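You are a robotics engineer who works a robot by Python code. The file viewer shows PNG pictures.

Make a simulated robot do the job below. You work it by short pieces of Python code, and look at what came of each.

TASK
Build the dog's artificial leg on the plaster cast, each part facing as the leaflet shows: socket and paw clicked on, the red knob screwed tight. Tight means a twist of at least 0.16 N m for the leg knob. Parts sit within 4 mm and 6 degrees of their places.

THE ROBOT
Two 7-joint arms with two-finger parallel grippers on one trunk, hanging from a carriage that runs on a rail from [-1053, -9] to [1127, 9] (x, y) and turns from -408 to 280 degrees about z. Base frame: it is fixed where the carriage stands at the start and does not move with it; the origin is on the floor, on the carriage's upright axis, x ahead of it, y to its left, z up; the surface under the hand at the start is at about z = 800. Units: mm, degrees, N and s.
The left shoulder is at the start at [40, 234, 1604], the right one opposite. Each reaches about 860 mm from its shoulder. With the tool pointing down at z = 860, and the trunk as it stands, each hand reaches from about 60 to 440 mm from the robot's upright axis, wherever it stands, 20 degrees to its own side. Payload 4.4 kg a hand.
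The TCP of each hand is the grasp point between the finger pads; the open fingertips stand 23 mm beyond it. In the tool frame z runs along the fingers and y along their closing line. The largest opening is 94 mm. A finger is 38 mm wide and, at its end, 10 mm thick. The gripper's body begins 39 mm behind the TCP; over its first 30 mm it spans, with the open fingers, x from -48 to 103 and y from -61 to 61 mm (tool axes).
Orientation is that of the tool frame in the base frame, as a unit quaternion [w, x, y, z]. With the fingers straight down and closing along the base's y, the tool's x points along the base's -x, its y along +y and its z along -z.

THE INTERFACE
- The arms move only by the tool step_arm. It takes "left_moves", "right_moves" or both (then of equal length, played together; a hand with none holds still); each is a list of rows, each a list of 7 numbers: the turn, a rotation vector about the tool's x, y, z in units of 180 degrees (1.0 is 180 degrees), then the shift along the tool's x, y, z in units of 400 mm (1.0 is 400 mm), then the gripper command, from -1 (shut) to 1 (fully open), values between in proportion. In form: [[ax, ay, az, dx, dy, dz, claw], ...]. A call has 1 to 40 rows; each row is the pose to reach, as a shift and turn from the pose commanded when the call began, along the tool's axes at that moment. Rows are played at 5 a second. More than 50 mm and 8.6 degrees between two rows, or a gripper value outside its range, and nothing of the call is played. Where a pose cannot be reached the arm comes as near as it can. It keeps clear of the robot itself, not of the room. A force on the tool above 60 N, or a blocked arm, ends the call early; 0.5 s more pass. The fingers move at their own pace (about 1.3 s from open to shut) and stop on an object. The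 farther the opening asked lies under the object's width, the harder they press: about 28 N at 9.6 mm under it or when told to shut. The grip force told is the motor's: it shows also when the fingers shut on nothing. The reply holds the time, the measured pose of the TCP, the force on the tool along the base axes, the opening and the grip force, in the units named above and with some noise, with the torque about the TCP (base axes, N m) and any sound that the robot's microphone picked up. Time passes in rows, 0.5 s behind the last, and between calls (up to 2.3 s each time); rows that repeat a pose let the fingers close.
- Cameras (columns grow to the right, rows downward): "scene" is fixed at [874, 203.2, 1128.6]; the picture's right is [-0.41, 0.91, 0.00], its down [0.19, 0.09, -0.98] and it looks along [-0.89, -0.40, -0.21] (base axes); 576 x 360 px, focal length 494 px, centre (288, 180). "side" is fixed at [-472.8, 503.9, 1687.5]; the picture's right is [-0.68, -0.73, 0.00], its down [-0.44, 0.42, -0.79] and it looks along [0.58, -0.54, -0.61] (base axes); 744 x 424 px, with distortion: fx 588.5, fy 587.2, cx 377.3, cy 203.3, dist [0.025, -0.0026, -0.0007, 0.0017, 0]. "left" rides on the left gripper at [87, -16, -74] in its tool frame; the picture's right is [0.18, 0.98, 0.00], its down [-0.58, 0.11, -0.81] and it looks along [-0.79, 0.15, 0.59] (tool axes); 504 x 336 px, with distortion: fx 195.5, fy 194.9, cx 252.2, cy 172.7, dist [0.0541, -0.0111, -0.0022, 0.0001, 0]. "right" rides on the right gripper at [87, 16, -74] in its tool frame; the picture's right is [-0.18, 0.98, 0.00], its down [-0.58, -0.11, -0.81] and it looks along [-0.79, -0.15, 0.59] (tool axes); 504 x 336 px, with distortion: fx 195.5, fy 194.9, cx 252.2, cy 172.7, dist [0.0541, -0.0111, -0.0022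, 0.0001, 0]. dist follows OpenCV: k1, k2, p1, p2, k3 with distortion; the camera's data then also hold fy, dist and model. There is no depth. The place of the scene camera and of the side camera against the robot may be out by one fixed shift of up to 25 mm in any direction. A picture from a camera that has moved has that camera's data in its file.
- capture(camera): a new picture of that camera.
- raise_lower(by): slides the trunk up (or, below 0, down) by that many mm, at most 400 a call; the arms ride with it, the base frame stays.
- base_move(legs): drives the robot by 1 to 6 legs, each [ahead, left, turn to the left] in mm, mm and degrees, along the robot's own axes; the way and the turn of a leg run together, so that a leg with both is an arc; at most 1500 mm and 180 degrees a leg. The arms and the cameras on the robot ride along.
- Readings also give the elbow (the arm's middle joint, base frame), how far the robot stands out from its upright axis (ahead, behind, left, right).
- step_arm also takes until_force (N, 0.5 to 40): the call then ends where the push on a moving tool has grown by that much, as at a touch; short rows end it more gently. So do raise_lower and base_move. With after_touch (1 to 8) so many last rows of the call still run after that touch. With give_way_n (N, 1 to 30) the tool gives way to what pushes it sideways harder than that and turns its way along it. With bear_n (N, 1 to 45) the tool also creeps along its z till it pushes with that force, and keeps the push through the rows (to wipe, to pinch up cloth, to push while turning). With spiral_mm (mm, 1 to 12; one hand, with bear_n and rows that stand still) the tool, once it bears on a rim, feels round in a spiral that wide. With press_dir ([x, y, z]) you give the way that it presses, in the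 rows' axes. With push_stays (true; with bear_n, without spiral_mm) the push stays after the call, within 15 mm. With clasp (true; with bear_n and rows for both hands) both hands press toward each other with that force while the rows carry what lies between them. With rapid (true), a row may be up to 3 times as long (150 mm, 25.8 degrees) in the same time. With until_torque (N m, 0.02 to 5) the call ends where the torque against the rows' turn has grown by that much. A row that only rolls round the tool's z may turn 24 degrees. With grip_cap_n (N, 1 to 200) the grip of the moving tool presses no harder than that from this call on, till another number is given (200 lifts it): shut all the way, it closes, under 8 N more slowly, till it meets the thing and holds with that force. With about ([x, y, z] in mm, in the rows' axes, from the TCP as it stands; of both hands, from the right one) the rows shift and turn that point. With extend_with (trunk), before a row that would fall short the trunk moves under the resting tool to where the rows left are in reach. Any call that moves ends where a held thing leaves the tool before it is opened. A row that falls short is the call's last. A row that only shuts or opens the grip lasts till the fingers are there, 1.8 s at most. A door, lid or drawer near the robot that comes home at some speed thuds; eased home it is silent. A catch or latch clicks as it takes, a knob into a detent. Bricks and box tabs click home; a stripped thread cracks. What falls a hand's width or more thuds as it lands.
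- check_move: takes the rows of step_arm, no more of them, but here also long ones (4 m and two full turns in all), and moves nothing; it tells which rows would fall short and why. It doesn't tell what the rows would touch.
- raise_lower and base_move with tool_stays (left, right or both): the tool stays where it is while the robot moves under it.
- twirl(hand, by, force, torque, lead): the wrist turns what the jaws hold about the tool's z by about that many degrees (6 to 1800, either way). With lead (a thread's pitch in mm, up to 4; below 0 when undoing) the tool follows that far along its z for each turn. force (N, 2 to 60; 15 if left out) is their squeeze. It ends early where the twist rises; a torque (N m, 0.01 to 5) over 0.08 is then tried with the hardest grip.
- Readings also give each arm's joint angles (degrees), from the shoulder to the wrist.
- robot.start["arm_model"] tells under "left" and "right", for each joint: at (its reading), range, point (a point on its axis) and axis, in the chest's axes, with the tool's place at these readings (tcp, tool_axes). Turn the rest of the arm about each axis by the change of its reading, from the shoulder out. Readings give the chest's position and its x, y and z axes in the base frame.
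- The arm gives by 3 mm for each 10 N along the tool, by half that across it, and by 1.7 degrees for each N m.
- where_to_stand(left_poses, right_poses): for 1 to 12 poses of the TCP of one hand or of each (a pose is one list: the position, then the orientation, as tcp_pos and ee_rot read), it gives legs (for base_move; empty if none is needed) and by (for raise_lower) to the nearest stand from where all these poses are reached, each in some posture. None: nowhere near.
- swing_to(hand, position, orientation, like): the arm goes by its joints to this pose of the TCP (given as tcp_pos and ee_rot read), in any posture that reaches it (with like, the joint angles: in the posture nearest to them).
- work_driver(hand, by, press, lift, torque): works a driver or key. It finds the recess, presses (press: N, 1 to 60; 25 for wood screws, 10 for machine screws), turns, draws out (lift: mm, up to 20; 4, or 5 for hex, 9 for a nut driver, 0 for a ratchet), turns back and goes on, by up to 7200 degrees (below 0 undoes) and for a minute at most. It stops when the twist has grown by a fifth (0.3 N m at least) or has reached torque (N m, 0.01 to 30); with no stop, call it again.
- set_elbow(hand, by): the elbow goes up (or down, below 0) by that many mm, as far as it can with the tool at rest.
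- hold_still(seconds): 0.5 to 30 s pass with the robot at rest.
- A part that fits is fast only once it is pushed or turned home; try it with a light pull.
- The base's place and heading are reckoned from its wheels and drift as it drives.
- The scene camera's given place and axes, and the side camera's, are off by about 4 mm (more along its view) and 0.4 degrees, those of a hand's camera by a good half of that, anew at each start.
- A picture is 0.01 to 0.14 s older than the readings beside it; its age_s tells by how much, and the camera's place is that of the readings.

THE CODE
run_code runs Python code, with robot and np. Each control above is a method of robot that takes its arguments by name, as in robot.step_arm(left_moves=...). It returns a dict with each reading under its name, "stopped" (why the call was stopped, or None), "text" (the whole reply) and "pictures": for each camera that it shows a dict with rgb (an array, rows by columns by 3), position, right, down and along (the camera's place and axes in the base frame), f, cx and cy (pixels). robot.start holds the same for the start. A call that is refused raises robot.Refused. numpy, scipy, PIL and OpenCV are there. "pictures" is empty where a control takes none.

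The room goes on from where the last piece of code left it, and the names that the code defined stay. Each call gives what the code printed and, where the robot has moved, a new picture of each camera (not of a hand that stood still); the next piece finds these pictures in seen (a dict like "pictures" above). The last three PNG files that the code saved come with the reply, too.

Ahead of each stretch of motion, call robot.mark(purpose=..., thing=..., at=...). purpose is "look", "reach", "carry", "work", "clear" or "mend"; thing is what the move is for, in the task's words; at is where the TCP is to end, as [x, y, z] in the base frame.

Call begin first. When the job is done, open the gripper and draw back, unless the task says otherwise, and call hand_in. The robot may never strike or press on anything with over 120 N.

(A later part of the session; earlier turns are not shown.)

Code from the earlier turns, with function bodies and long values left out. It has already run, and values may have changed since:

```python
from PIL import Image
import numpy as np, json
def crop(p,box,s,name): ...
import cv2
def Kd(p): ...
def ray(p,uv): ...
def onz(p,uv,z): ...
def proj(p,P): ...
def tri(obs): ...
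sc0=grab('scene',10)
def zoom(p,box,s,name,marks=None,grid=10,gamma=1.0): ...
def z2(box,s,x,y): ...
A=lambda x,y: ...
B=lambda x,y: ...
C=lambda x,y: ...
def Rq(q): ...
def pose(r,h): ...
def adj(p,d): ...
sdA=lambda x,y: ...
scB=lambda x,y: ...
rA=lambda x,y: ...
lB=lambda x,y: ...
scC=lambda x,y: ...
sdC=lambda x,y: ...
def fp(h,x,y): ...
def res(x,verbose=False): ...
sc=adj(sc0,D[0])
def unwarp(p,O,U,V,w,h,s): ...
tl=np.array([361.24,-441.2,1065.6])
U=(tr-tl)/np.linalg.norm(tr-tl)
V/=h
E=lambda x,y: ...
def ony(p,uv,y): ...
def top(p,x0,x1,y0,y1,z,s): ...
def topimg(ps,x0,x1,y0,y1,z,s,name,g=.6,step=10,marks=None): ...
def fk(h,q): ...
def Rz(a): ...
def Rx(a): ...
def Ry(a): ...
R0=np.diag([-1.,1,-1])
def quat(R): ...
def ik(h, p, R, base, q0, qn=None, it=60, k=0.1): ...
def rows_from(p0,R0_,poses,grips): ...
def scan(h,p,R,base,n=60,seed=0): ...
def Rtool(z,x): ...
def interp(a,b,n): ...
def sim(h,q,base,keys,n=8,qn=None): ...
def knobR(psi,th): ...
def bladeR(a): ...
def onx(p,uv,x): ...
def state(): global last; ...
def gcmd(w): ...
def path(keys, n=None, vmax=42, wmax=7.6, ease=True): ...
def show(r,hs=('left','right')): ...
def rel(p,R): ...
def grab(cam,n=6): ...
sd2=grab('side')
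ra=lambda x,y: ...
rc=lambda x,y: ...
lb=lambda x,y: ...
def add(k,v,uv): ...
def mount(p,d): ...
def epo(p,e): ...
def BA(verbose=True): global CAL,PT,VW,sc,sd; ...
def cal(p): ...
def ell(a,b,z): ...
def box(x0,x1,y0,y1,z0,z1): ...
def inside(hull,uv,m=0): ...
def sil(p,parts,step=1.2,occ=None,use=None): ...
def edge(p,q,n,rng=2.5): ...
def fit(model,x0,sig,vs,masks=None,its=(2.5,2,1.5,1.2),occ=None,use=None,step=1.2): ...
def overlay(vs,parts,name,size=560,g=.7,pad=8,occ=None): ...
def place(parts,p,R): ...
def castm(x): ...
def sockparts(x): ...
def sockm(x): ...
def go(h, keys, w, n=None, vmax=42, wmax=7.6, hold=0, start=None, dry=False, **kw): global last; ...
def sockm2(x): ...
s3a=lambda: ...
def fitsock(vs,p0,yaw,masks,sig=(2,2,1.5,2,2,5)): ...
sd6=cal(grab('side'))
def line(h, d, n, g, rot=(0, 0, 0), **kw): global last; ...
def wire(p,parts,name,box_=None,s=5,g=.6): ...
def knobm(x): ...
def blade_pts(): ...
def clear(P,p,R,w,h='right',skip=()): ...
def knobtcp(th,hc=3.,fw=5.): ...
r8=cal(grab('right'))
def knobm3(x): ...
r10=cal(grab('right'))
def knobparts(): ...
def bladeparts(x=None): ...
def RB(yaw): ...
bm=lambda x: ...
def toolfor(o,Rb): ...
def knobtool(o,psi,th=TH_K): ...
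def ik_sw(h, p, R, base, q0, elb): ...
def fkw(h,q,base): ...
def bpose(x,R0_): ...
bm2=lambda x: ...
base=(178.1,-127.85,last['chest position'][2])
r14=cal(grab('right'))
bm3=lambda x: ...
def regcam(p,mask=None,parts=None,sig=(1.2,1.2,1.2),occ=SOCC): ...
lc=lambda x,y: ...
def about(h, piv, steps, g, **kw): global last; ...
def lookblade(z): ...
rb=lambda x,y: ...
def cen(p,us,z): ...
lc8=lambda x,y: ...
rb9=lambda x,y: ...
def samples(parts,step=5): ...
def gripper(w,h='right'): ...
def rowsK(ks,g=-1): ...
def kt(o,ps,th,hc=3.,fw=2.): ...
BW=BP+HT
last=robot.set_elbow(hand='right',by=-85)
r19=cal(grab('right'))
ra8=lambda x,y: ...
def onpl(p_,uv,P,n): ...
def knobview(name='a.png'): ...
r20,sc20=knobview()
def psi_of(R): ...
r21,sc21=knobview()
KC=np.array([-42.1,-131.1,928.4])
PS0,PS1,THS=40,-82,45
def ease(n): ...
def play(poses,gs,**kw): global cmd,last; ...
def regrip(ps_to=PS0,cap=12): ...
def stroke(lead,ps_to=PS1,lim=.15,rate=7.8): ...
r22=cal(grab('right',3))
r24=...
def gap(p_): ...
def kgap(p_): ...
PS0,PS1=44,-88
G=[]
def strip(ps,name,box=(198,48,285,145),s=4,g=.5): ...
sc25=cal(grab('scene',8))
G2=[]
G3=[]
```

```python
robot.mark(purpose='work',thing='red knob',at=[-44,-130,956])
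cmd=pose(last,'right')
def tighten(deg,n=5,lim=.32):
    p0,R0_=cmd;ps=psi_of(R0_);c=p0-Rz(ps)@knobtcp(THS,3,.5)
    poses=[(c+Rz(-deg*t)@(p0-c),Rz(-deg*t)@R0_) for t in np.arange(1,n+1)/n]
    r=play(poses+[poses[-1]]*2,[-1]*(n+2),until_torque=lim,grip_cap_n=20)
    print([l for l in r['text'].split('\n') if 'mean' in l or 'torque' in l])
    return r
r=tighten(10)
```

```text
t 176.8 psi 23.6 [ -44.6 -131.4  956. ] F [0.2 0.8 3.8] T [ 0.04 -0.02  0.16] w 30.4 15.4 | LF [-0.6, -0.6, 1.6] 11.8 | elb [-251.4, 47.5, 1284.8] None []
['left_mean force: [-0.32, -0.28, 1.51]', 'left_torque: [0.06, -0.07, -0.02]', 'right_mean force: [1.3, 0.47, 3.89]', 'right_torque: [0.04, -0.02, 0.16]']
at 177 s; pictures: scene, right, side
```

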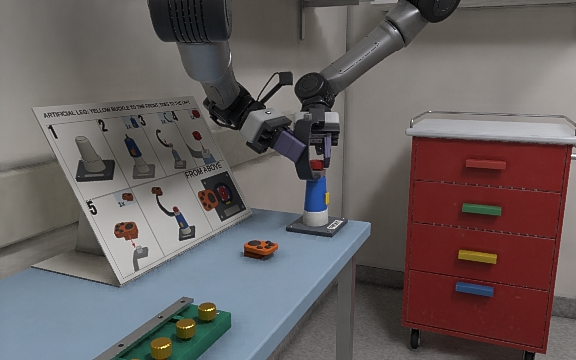

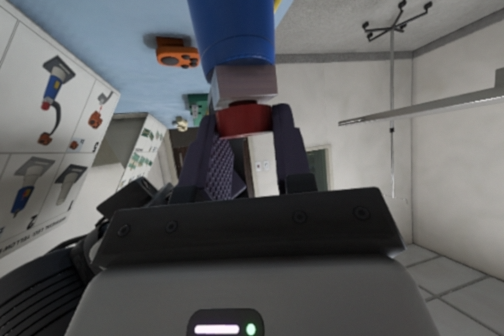

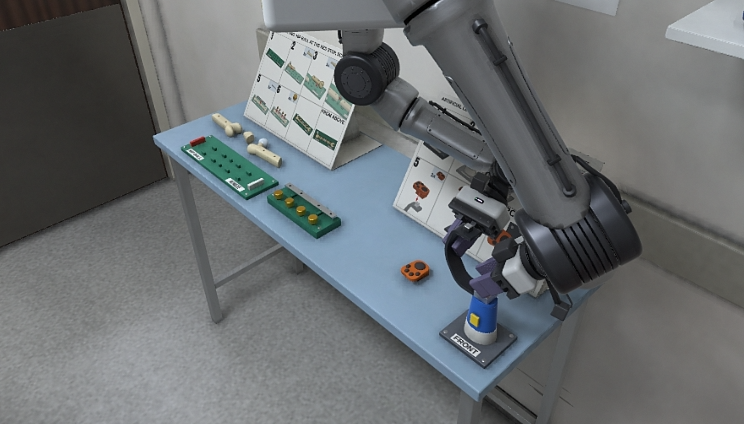

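```python
r=tighten(18,n=7,lim=.16)
```

```text
t 180.3 psi 6.2 [ -46.  -129.5  955.8] F [ 2.  -0.2  0.1] T [0.03 0.   0.34] w 30.4 15.6 | LF [-2.0, -0.4, 1.9] 11.8 | elb [-259.1, 82.9, 1286.9] None []
['left_mean force: [-1.16, -0.33, 2.2]', 'left_torque: [0.02, -0.05, -0.01]', 'right_mean force: [2.33, 0.16, 0.39]', 'right_torque: [0.03, 0.0, 0.34]']
at 180 s; pictures: scene, right, side
```

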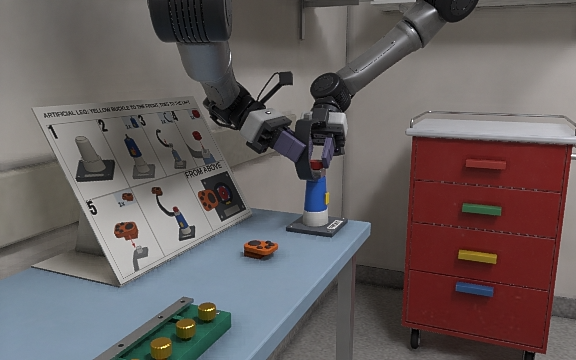

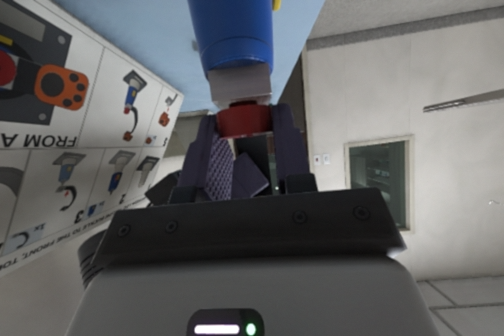

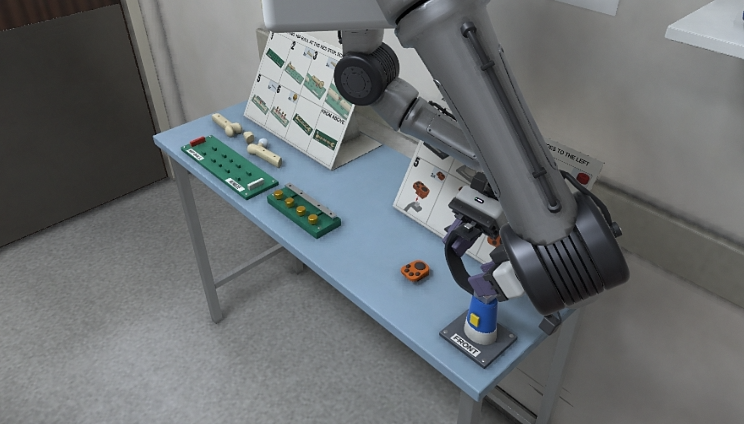

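```python
p,R=pose(last,'right')
robot.mark(purpose='clear',thing='red knob',at=list(map(float,p-R[:,2]*110)))
last=robot.step_arm(right_moves=[[0,0,0,0,0,0,gcmd(52)]],left_moves=[[0,0,0,0,0,0,gcmd(30)]],grip_cap_n=200);show(last)
p,R=pose(last,'right')
go('right',[(p-R[:,2]*112,R)],lambda t:52 if t<.5 else 80,vmax=28)
l26=cal(grab('left',4));r26=cal(grab('right',4));sc26=cal(grab('scene',6));sd26=cal(grab('side',6))
x9=fit(bm3,[-42,-130,910,0,0,1],[3,3,2,1.5,4,2],[l26],masks=[lambda q:(q[0]<190 and q[1]<108 or q[1]<100 or (170<q[0]<195))],its=(8,6,4,2.5,1.5,1.2))
overlay([l26,r26],bm3(x9),'a.png',size=650,g=.6)
```

```text
t 181.3 stopped: None
left [  42.1 -146.9  980.5] z [-0.02  0.86 -0.51] x [0.01 0.51 0.86] F [0.1, -0.8, 0.1] T [0.0, -0.01, 0.0] w 29.9 0.1 
   q [-2.0, -0.1, -29.3, 71.0, 52.6, -96.3, 60.1] elb [317.1, -177.4, 1208.6]
right [ -45.3 -128.8  956.4] z [ 0.71  0.06 -0.7 ] x [-0.7  -0.07 -0.71] F [0.7, 0.7, 1.0] T [-0.01, -0.01, 0.01] w 52.3 0.1 
   q [28.7, 30.3, -90.3, 77.1, 95.6, -49.6, -106.2] elb [-259.3, 84.4, 1290.1]
  > left joints allow a turn about the tool's z of: [240.0, -100.0]
  > right joints allow a turn about the tool's z of: [310.0, -60.0]
t 183.0 stopped: None
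right [-122.5 -136.8 1033.5] z [ 0.71  0.06 -0.71] x [-0.7  -0.07 -0.71] F [0.1, -0.2, -0.5] T [0.01, 0.03, 0.0] w 80.4 0.2 
   q [36.1, 40.8, -88.2, 88.3, 99.6, -56.5, -104.1] elb [-318.4, 105.6, 1337.7]
  > right joints allow a turn about the tool's z of: [310.0, -60.0]
fit [ -39.95 -128.41  911.38    0.41    0.32    0.03] n,med [(276, 0.2)]
at 183 s; pictures: scene, right, left, side, a.png
```

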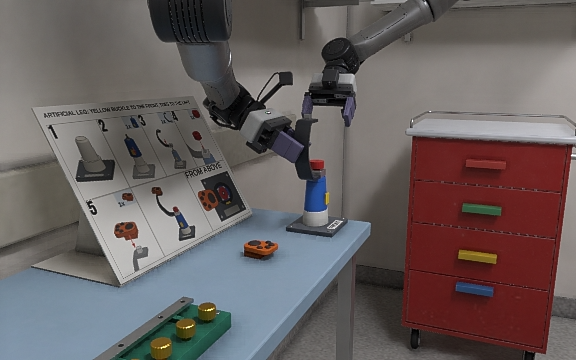

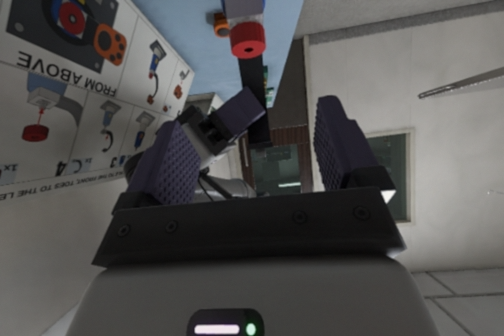

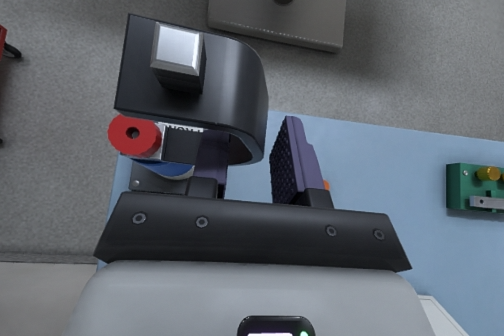

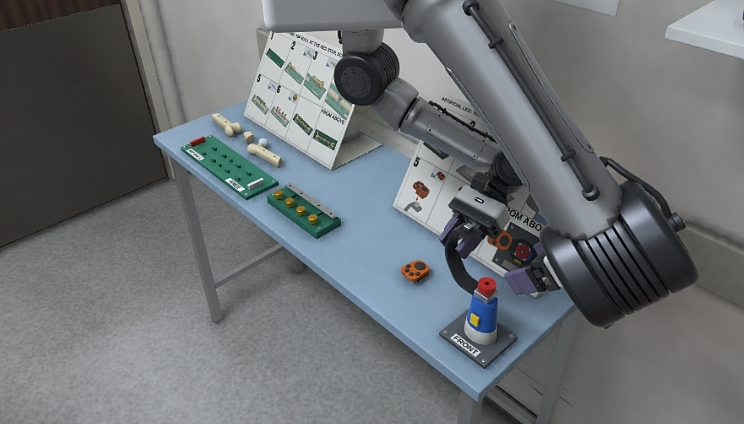

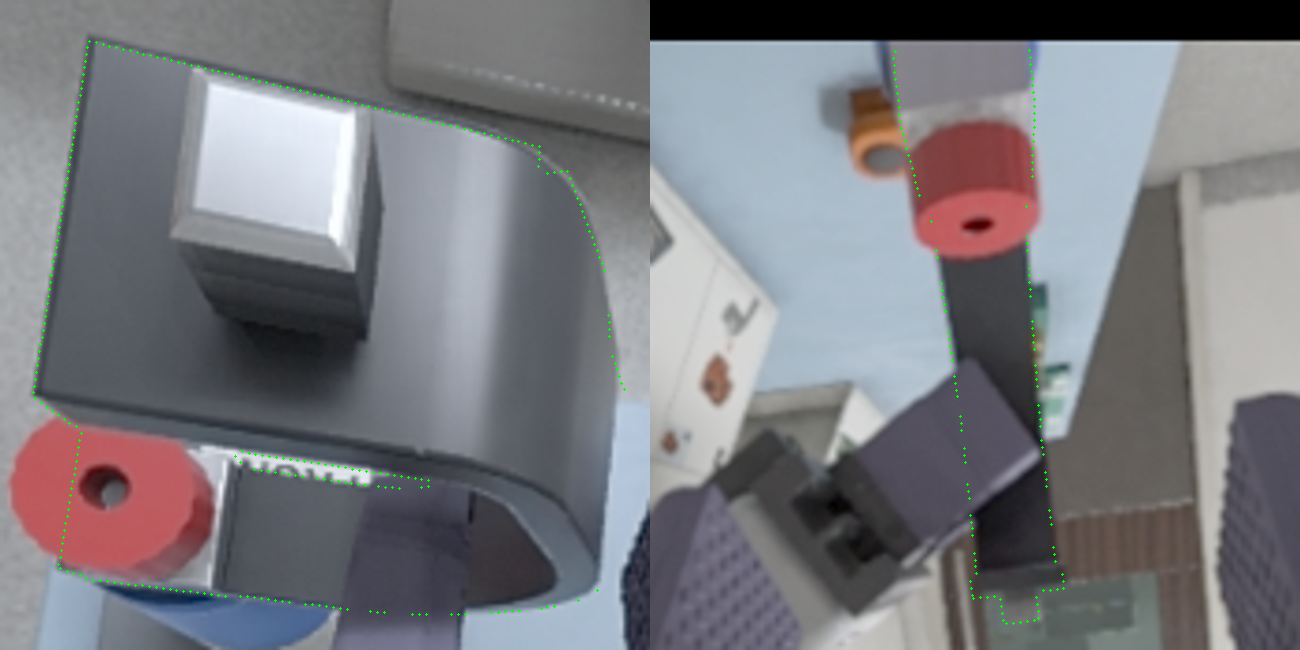

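```python
p,R=pose(last,'left')
Rp=Rz(-90-3.8)@R0
K=[(p-R[:,2]*46,R),((105,-205,1010),Rx(-10)@R),((152,-175,960),Rx(25)@Rp),((156,-150,885),Rp)]
g=go('left',K,30,vmax=30,wmax=7,dry=True);print([clear(BW,*a,30 if i<8 else 70,'left') for i,a in enumerate(g)])
robot.mark(purpose='reach',thing='paw',at=[155,-165,830])
go('left',K,lambda t:30 if t<.55 else 68,vmax=30,wmax=7)
l27=cal(grab('left'));sc27=cal(grab('scene',6));sd27=cal(grab('side',6));r27=cal(grab('right'))
im=unwarp(r8,tl+U*255+V*170+[-1,2,0],U,V,165,125,7);Image.fromarray((255*(im/255.)**.5).astype(np.uint8)).save('a.png')
zoom(l27,(190,0,320,110),8,'b.png',gamma=.7)
zoom(r8,(330,0,450,40),8,'c.png',gamma=.5)
```

```text
14 every row is in reach
[(6.3, 1), (6.7, 1), (17.5, 1), (29.5, 1), (50.0, 1), (60.0, 1), (69.2, 1), (72.6, 6), (60.8, 3), (60.6, 5), (60.8, 6), (61.3, 6), (62.8, 6), (63.4, 8)]
t 186.3 stopped: None
left [ 155.6 -151.   887. ] z [-0. -0. -1.] x [ 0.07  1.   -0.  ] F [0.7, -0.1, 0.2] T [0.03, 0.0, 0.01] w 67.7 0.1 
   q [-19.5, 8.8, -40.5, 83.3, -6.9, -62.9, 78.1] elb [430.7, -119.3, 1225.8]
  > left joints allow a turn about the tool's z of: [340.0, -70.0]
at 186 s; pictures: scene, left, side, a.png, b.png, c.png
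```

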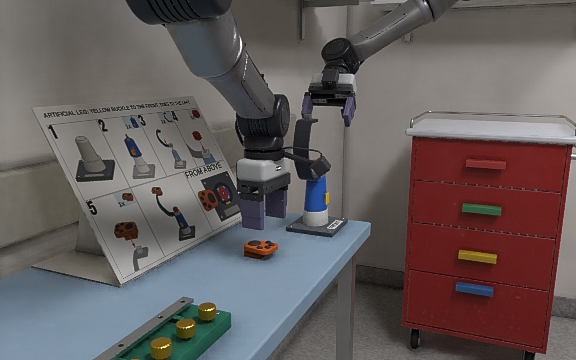

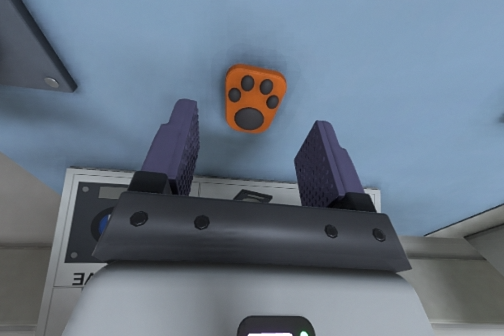

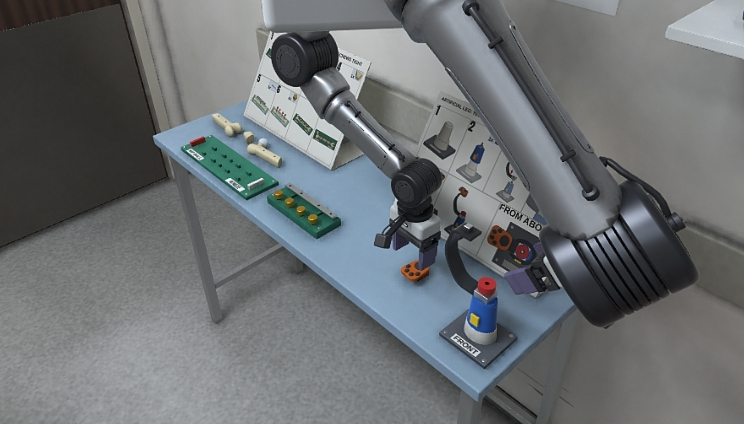

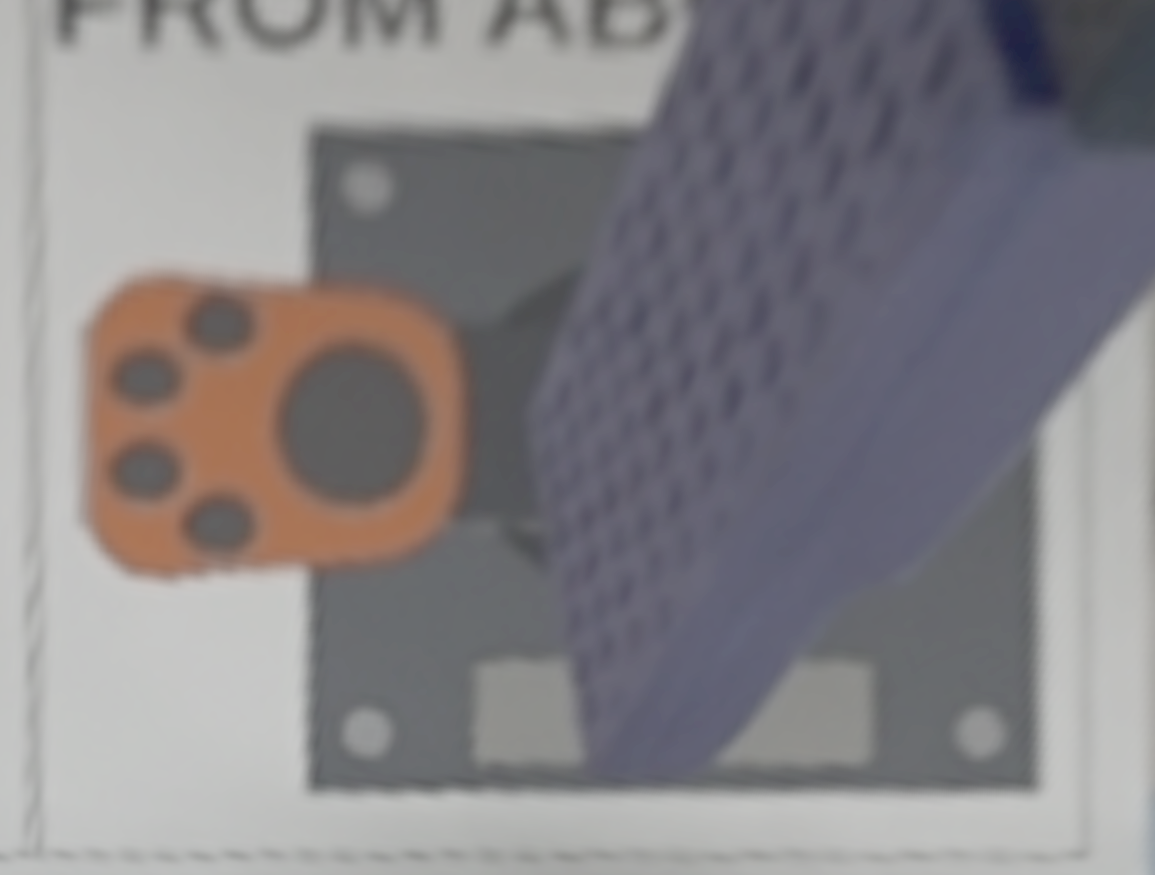

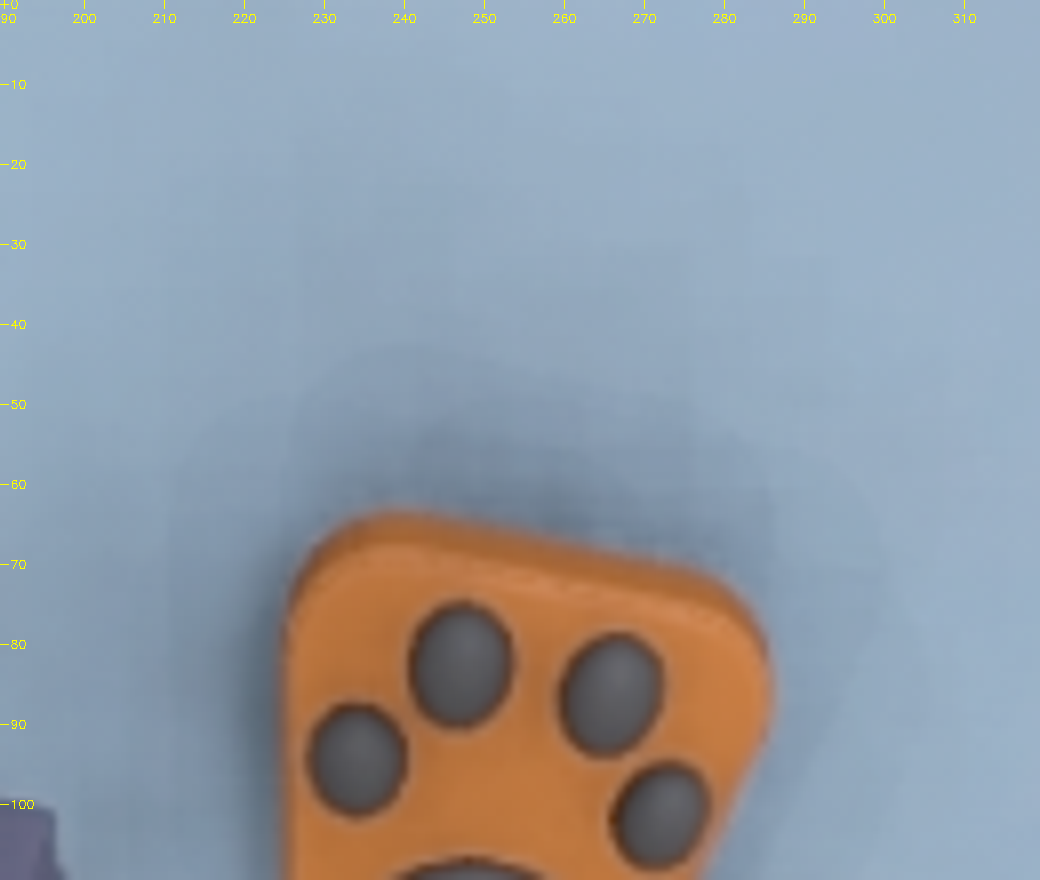

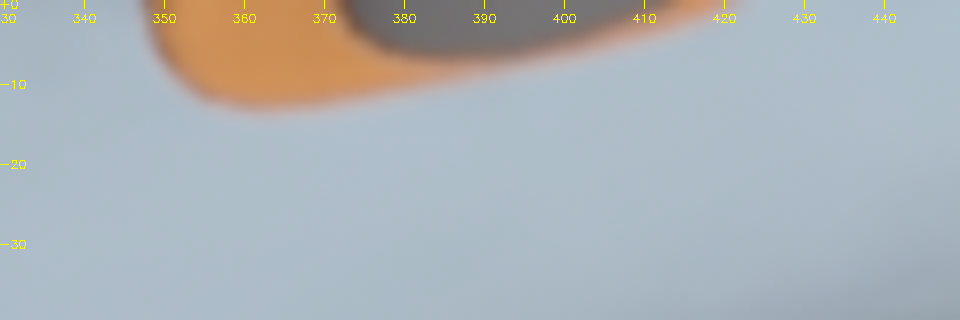

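```python
topimg([l27,sd6,VW['r1']],120,195,-205,-115,821.5,6,'a.png',g=.8)
ims=[]
for p_,bx in[(sc0,(238,234,284,264)),(r10,(350,0,504,120)),(r14,(255,40,305,78)),(r19,(118,20,182,70)),(G[0],(80,8,155,65)),(sd2,(395,253,437,287))]:
    ims.append(np.array(Image.fromarray((255*(p_['rgb']/255.)**.5).astype(np.uint8)).crop(bx).resize((520,400),Image.BICUBIC)))
Image.fromarray(np.vstack([np.hstack(ims[:3]),np.hstack(ims[3:])])).save('b.png')
```

```text
at 186 s; pictures: a.png, b.png
```

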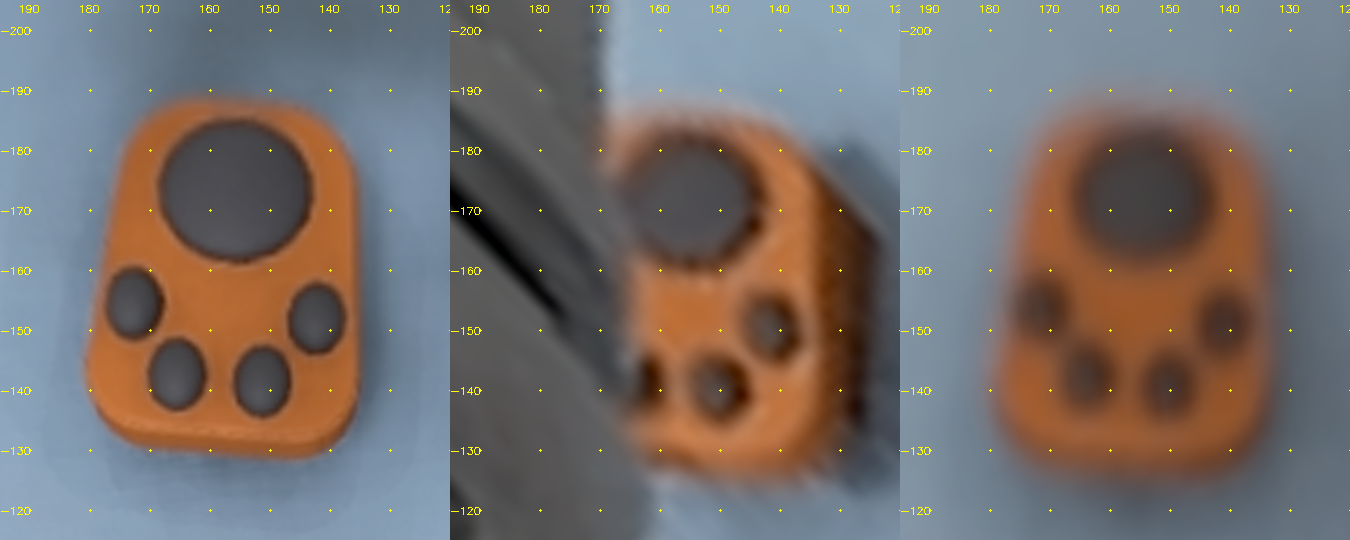

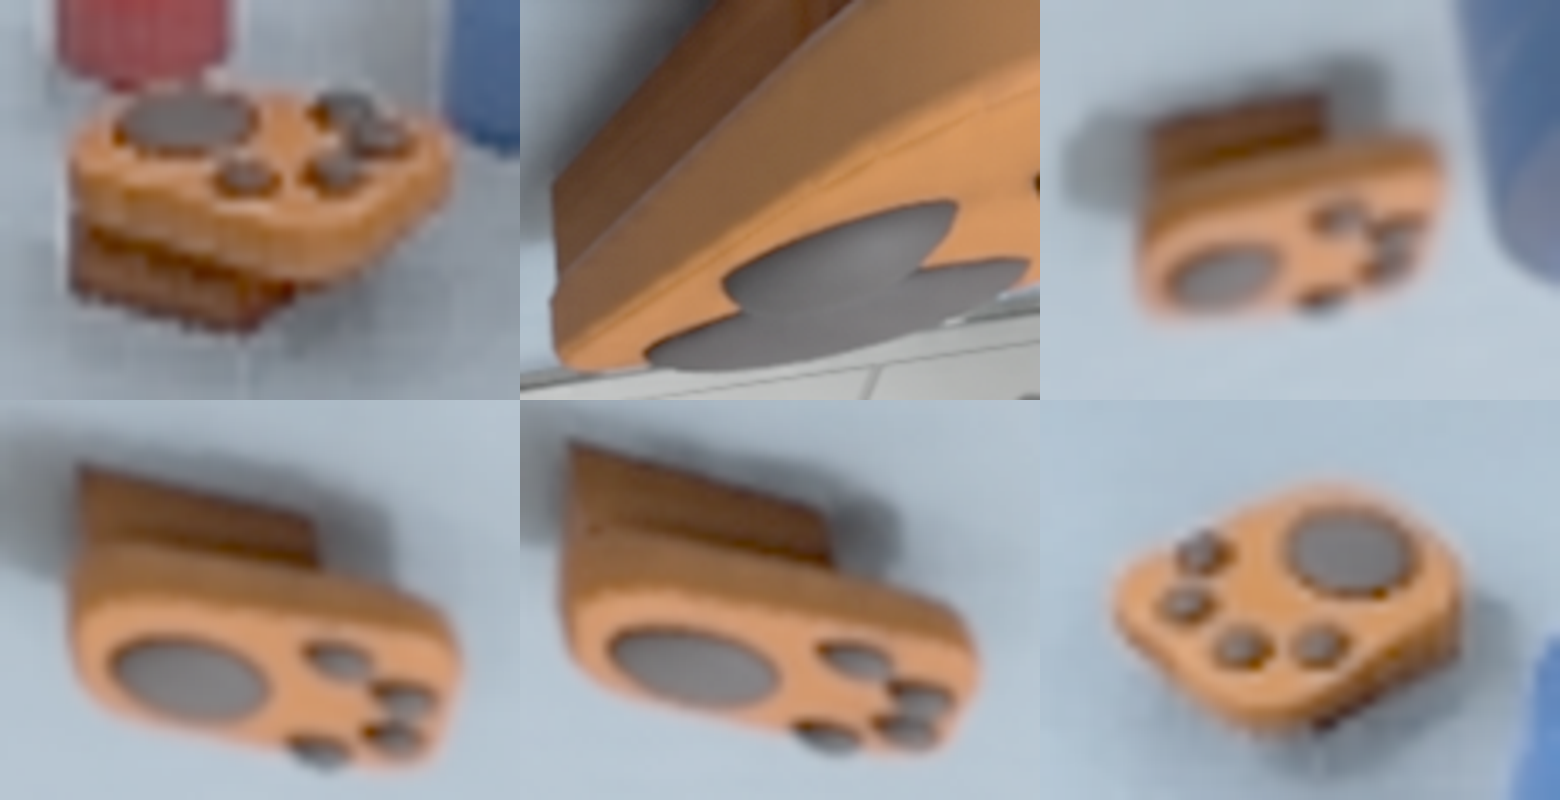

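```python
def outline(x0,x1,w0,w1,r0,r1):
    P=[]
    for cx,cy,r,a0 in[(x0+r0,w0-r0,r0,90),(x0+r0,-w0+r0,r0,180),(x1-r1,-w1+r1,r1,270),(x1-r1,w1-r1,r1,0)]:
        for a in np.radians(np.linspace(a0-5,a0+95,9)): P.append((cx+r*np.cos(a),cy+r*np.sin(a)))
    return np.array(P)
def pawparts(s):
    x0,x1,w0,w1,r0,r1,z0,z1,bl,bw=s;o=outline(x0,x1,w0,w1,r0,r1)
    return [box(-bl,bl,-bw,bw,0,z0),np.vstack([np.c_[o,np.full(len(o),z0)],np.c_[o,np.full(len(o),z1)]])]
pm=lambda x:place(pawparts(x[4:]),x[:3],Rz(x[3]))
s0=[-18.3,38.9,20.3,22.5,13,10,11.5,20.5,17,15]
x00=[154.7,-169.8,800.7,85.3]+s0
VP=[sc,sd2c:=cal(sd2),VW['r1'],l27,r14,r19,G[0],r10]
# register the hand views on the top plate first, then fit the block
def quiet(f,*a,**k):
    import io,contextlib
    with contextlib.redirect_stdout(io.StringIO()): return f(*a,**k)
xp=np.array(x00)
for it in range(2):
    VR=VP[:2]+[quiet(regcam,p_,None,pm(xp)[1:],(1.5,1.5,1.5),{}) for p_ in VP[2:7]]
    xp=fit(pm,xp,[1.5,1.5,.4,.5,2,2,.7,.7,2,2,1.5,1,3,3],VR,its=(2.5,1.5,1.2))
overlay([VR[0],VR[3],VR[4],VR[6]],pm(xp),'a.png',size=520,g=.5)
print('big pad in paw frame',Rz(xp[3]).T@(onz(VR[3],(249.3,118.7),822.5)-xp[:3]))
dL=VP[3]['position']-VR[3]['position'];print('left cam offset',dL)
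```

```text
fit [ 154.9  -167.54  798.64   84.83  -20.89   36.53   19.87   22.93   13.65   11.78   13.66   22.31   16.91   15.32] n,med [(72, 0.73), (62, 0.43), (63, 0.22), (151, 0.15), (73, 0.24), (117, 0.19), (138, 0.17)]
fit [ 154.9  -167.88  798.81   84.84  -20.69   35.09   19.96   23.05   14.43   10.     13.79   21.99   16.74   15.33] n,med [(69, 0.66), (60, 0.19), (63, 0.29), (181, 0.11), (71, 0.25), (116, 0.16), (135, 0.16)]
big pad in paw frame [-3.88 -0.53 23.69]
left cam offset [ 1.21 -0.74 -0.45]
at 186 s; pictures: a.png
```

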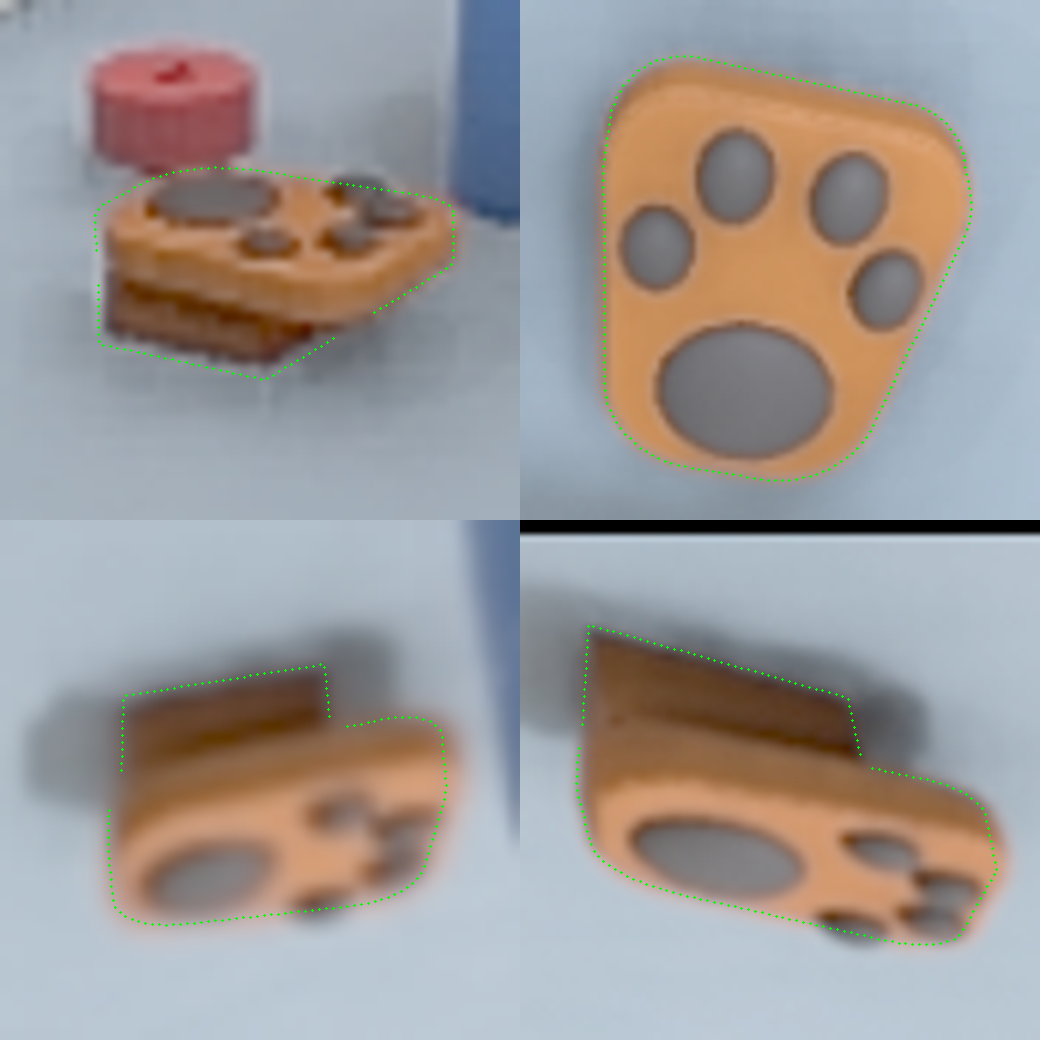

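```python
Rp=Rz(-90-4.8)@R0;pp_=np.array([154.8,-179.3,830.])
robot.mark(purpose='reach',thing='paw',at=list(map(float,pp_)))
go('left',[((155,-174,856),Rp),(pp_,Rp)],62,vmax=15)
l28=cal(grab('left',4));zoom(l28,(180,70,340,200),6,'a.png',gamma=.7)
```

```text
t 188.0 stopped: None
left [ 156.6 -177.9  828.3] z [ 0.  0. -1.] x [0.08 1.   0.  ] F [-0.6, 0.2, -0.4] T [0.0, 0.02, 0.05] w 62.0 0.0 
   q [-13.0, 6.5, -39.4, 66.8, -4.1, -52.7, 75.2] elb [393.6, -140.4, 1213.2]
  > left joints allow a turn about the tool's z of: [330.0, -80.0]
at 188 s; pictures: scene, left, side, a.png
```

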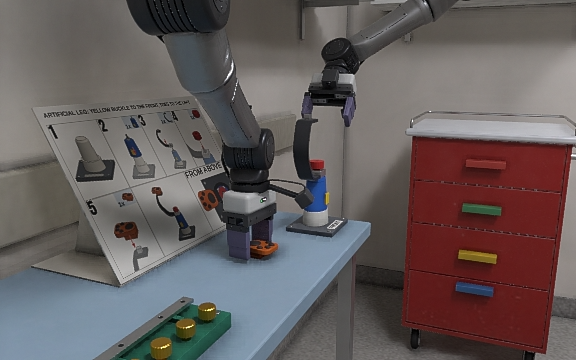

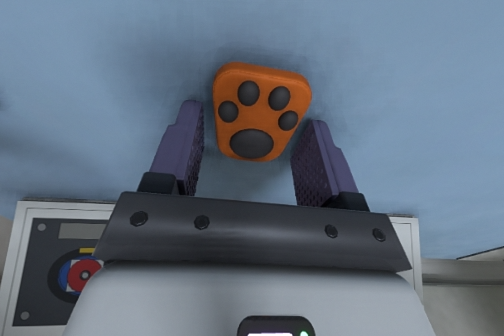

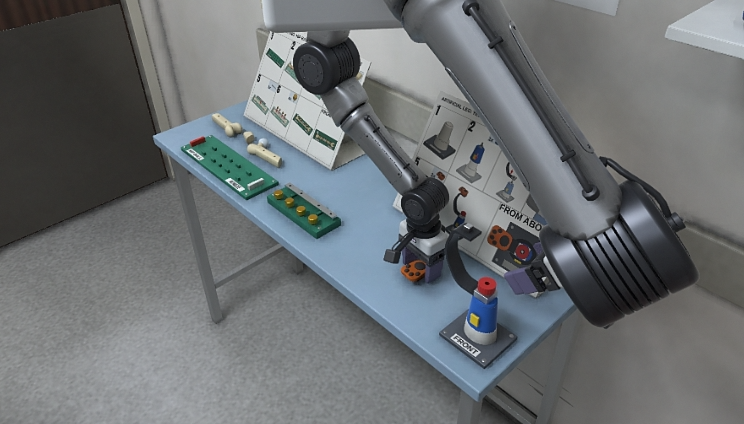

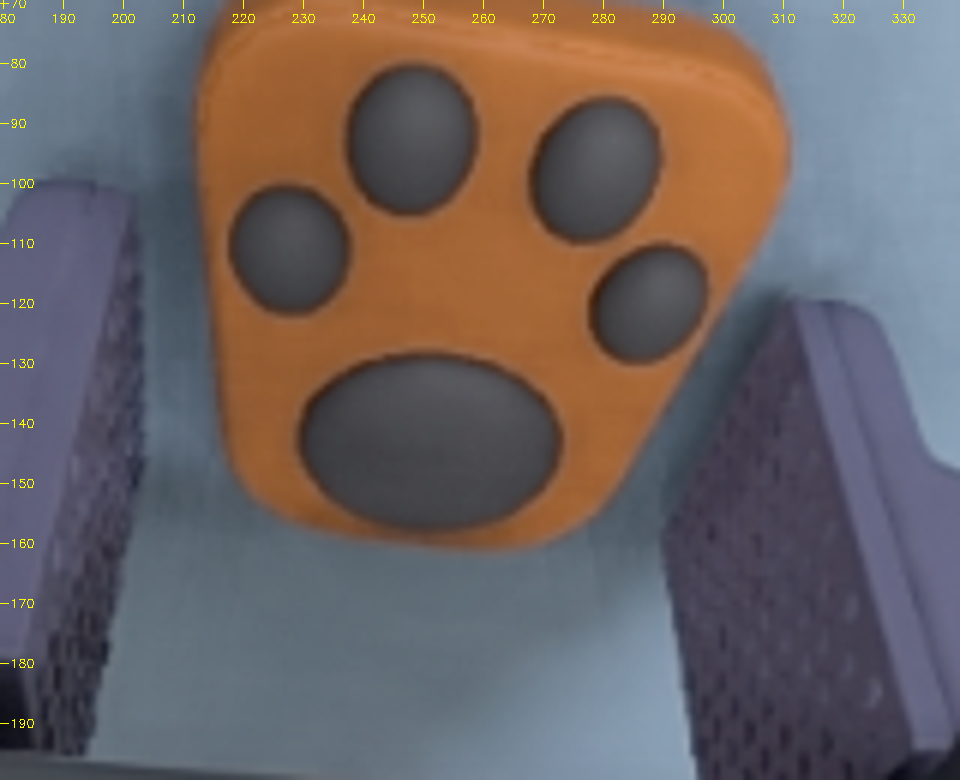

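```python
from scipy import ndimage as ndi
def pads(p_,z):
    im=p_['rgb'].astype(float);rb_=im[...,0]-im[...,2];org=rb_>35
    lab,n=ndi.label(org);k=np.argmax(np.bincount(lab[lab>0]));body=ndi.binary_fill_holes(lab==k);holes=body&~(lab==k)
    lab,n=ndi.label(holes);out=[]
    for i in range(1,n+1):
        m=lab==i
        if m.sum()<40: continue
        c=cv2.findContours(m.astype(np.uint8),cv2.RETR_EXTERNAL,cv2.CHAIN_APPROX_NONE)[0][0][:,0].astype(float)
        W=np.array([onz(p_,q,z) for q in c]);(cx,cy),_,_=cv2.fitEllipse(W[:,:2].astype(np.float32));out.append((m.sum(),cx,cy))
    return np.array(sorted(out,reverse=True))
def pawpose(p_,z):
    a=pads(p_,z);big=a[0,1:];t=a[1:,1:];d=t.mean(0)-big;d/=np.linalg.norm(d);n=np.array([-d[1],d[0]]);t=t[np.argsort(t@n)]
    e=(t[3]-t[0])+(t[2]-t[1]);return big,np.degrees(np.arctan2(d[1],d[0])),np.degrees(np.arctan2(e[1],e[0]))-90,np.linalg.norm(t[3]-t[0]),np.linalg.norm(t.mean(0)-big)
print(pawpose(l27,822));print(pawpose(l28,822))
robot.mark(purpose='reach',thing='paw',at=[156,-178,829])
last=robot.step_arm(left_moves=[[0,0,0,0,0,0,-1]]);show(last,('left',))
l29=cal(grab('left',4));print(pawpose(l29,822))
```

```text
(array([ 155.77, -172.89]), np.float64(85.19118407928887), np.float64(85.22664015489036), np.float64(30.465556241988164), np.float64(25.72111230285265))
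Traceback (most recent call last):
  File "code78", line 16, in <module>
    print(pawpose(l27,822));print(pawpose(l28,822))
                                  ~~~~~~~^^^^^^^^^
  File "code78", line 15, in pawpose
    e=(t[3]-t[0])+(t[2]-t[1]);return big,np.degrees(np.arctan2(d[1],d[0])),np.degrees(np.arctan2(e[1],e[0]))-90,np.linalg.norm(t[3]-t[0]),np.linalg.norm(t.mean(0)-big)
       ~^^^
IndexError: index 3 is out of bounds for axis 0 with size 3
at 188 s; pictures: none, as the robot has not moved
```

```python
def pads(p_,z):
    im=p_['rgb'].astype(float);rb_=im[...,0]-im[...,2];org=rb_>35
    lab,n=ndi.label(org);k=np.argmax(np.bincount(lab[lab>0]))
    body=np.zeros(org.shape,np.uint8);cv2.fillConvexPoly(body,cv2.convexHull(np.argwhere(lab==k)[:,::-1].astype(np.int32)),1)
    holes=ndi.binary_opening((body>0)&~org,iterations=2)
    lab,n=ndi.label(holes);out=[]
    for i in range(1,n+1):
        m=lab==i
        if m.sum()<60: continue
        c=cv2.findContours(m.astype(np.uint8),cv2.RETR_EXTERNAL,cv2.CHAIN_APPROX_NONE)[0][0][:,0].astype(float)
        W=np.array([onz(p_,q,z) for q in c]);(cx,cy),_,_=cv2.fitEllipse(W[:,:2].astype(np.float32));out.append((m.sum(),cx,cy))
    return np.array(sorted(out,reverse=True))[:5]
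print(pawpose(l28,822))
robot.mark(purpose='reach',thing='paw',at=[156,-178,829])
last=robot.step_arm(left_moves=[[0,0,0,0,0,0,-1]]);show(last,('left',))
l29=cal(grab('left',4));print(pawpose(l29,822),l29['position']-l28['position'])
```

```text
(array([ 156.94, -174.23]), np.float64(85.15976124512736), np.float64(85.51331067887622), np.float64(30.959359637721892), np.float64(26.477437280296286))
t 189.3 stopped: None
left [ 156.5 -177.9  828.4] z [-0. -0. -1.] x [ 0.08  1.   -0.  ] F [0.0, -0.1, 0.3] T [0.0, -0.01, -0.01] w 41.7 28.6 
   q [-13.0, 6.5, -39.4, 66.8, -4.1, -52.7, 75.3] elb [393.6, -140.4, 1213.2]
  > left joints allow a turn about the tool's z of: [330.0, -80.0]
(array([ 158.96, -174.08]), np.float64(84.52465408927769), np.float64(84.60768301758105), np.float64(30.912348650467337), np.float64(26.184952098269623)) [-0.1 -0.   0.1]
at 189 s; pictures: scene, left, side
```

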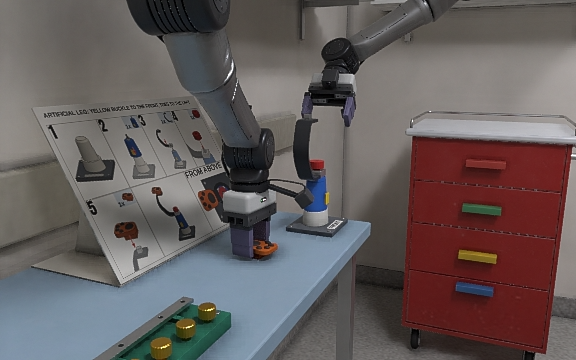

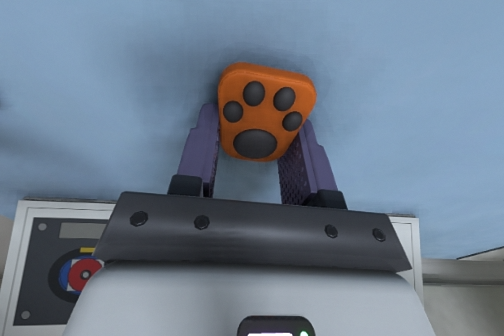

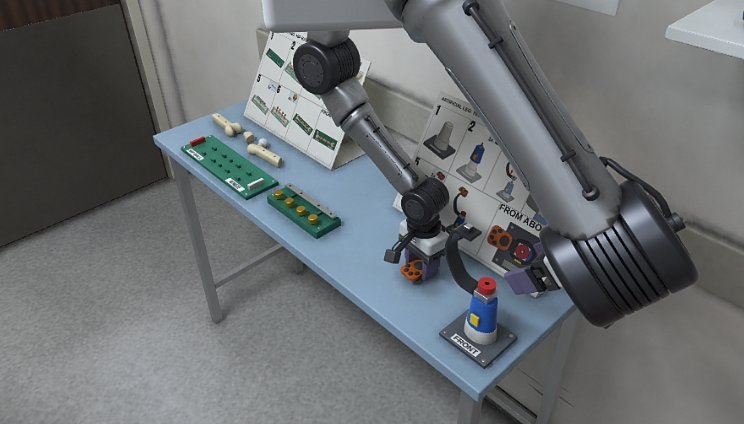

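```python
p,R=pose(last,'left')
Rq_=Rz(-90-4.8-84.1)@R0;pq=np.array([-.3,-129.1,1081.])
K=[(p+[0,0,45],R),((140,-160,985),Rz(-125)@R0),((85,-138,1085),Rz(-163)@R0),(pq+[22,0,8],Rq_),(pq,Rq_)]
g=go('left',K,0,vmax=32,wmax=7,dry=True)
print([clear(BW,*a,42,'left')[0] for a in g])
print([round(float(np.linalg.norm(BW-(a[0]+a[1]@[7,0,20]),axis=1).min())) for a in g])
for o in sim('left',last['left_joint angles'],base,[('k',*k) for k in g[2::3]],n=3): print(*o)
```

```text
15 every row is in reach
[72.4, 67.3, 66.1, 60.6, 52.8, 50.5, 54.3, 51.1, 50.7, 50.3, 46.7, 38.5, 27.1, 25.8, 21.1]
[170, 155, 140, 125, 112, 102, 95, 91, 88, 85, 78, 62, 42, 26, 19]
k [-18.  12. -42.  87.  -4. -66.  71.] [ 438. -139. 1223.] 0.0 31
k [-16.  17. -50. 104.  -2. -80.  57.] [ 457. -163. 1227.] 0.0 35
k [-10.  18. -58. 115.   0. -94.  42.] [ 441. -192. 1223.] 0.0 21
k [  -1.   14.  -66.  115.    5. -102.   27.] [ 385. -217. 1213.] 0.0 13
k [   7.    6.  -68.  104.    8. -101.   19.] [ 311. -223. 1212.] 0.0 13
at 189 s; pictures: scene, side
```

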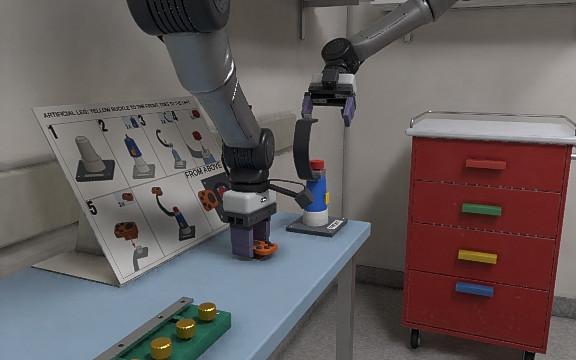

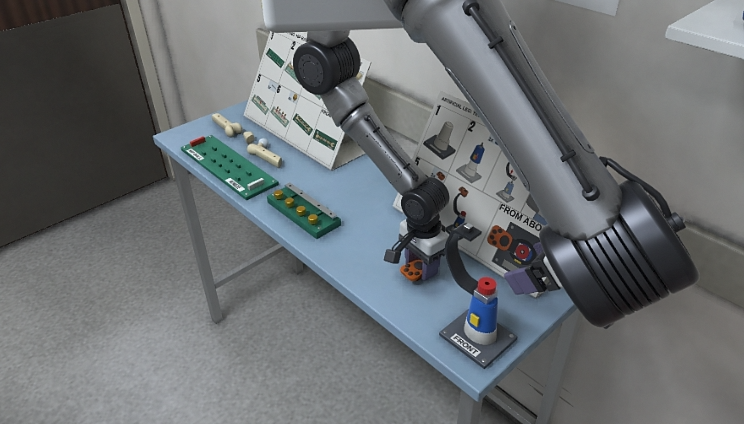

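```python
robot.mark(purpose='carry',thing='paw',at=list(map(float,pq)))
go('left',K,0,vmax=32,wmax=7)
l30=cal(grab('left'));r30=cal(grab('right',8));sc30=cal(grab('scene',8));sd30=cal(grab('side',8))
zoom(r30,(225,120,300,195),12,'a.png',gamma=.5,grid=5)
zoom(sc30,(280,85,335,135),17,'b.png',gamma=.6,grid=5)
zoom(sd30,(435,195,500,255),14,'c.png',gamma=.6,grid=5)
```

```text
t 192.8 stopped: None
left [  -4.  -132.1 1079.6] z [ 0.  0. -1.] x [1.   0.02 0.  ] F [-0.1, -0.1, 0.6] T [-0.01, -0.01, -0.03] w 41.7 28.2 
   q [7.2, 5.7, -68.2, 103.5, 9.3, -101.0, 19.0] elb [304.8, -226.9, 1212.7]
  > left joints allow a turn about the tool's z of: [260.0, -90.0]
at 193 s; pictures: scene, left, side, a.png, b.png, c.png
```

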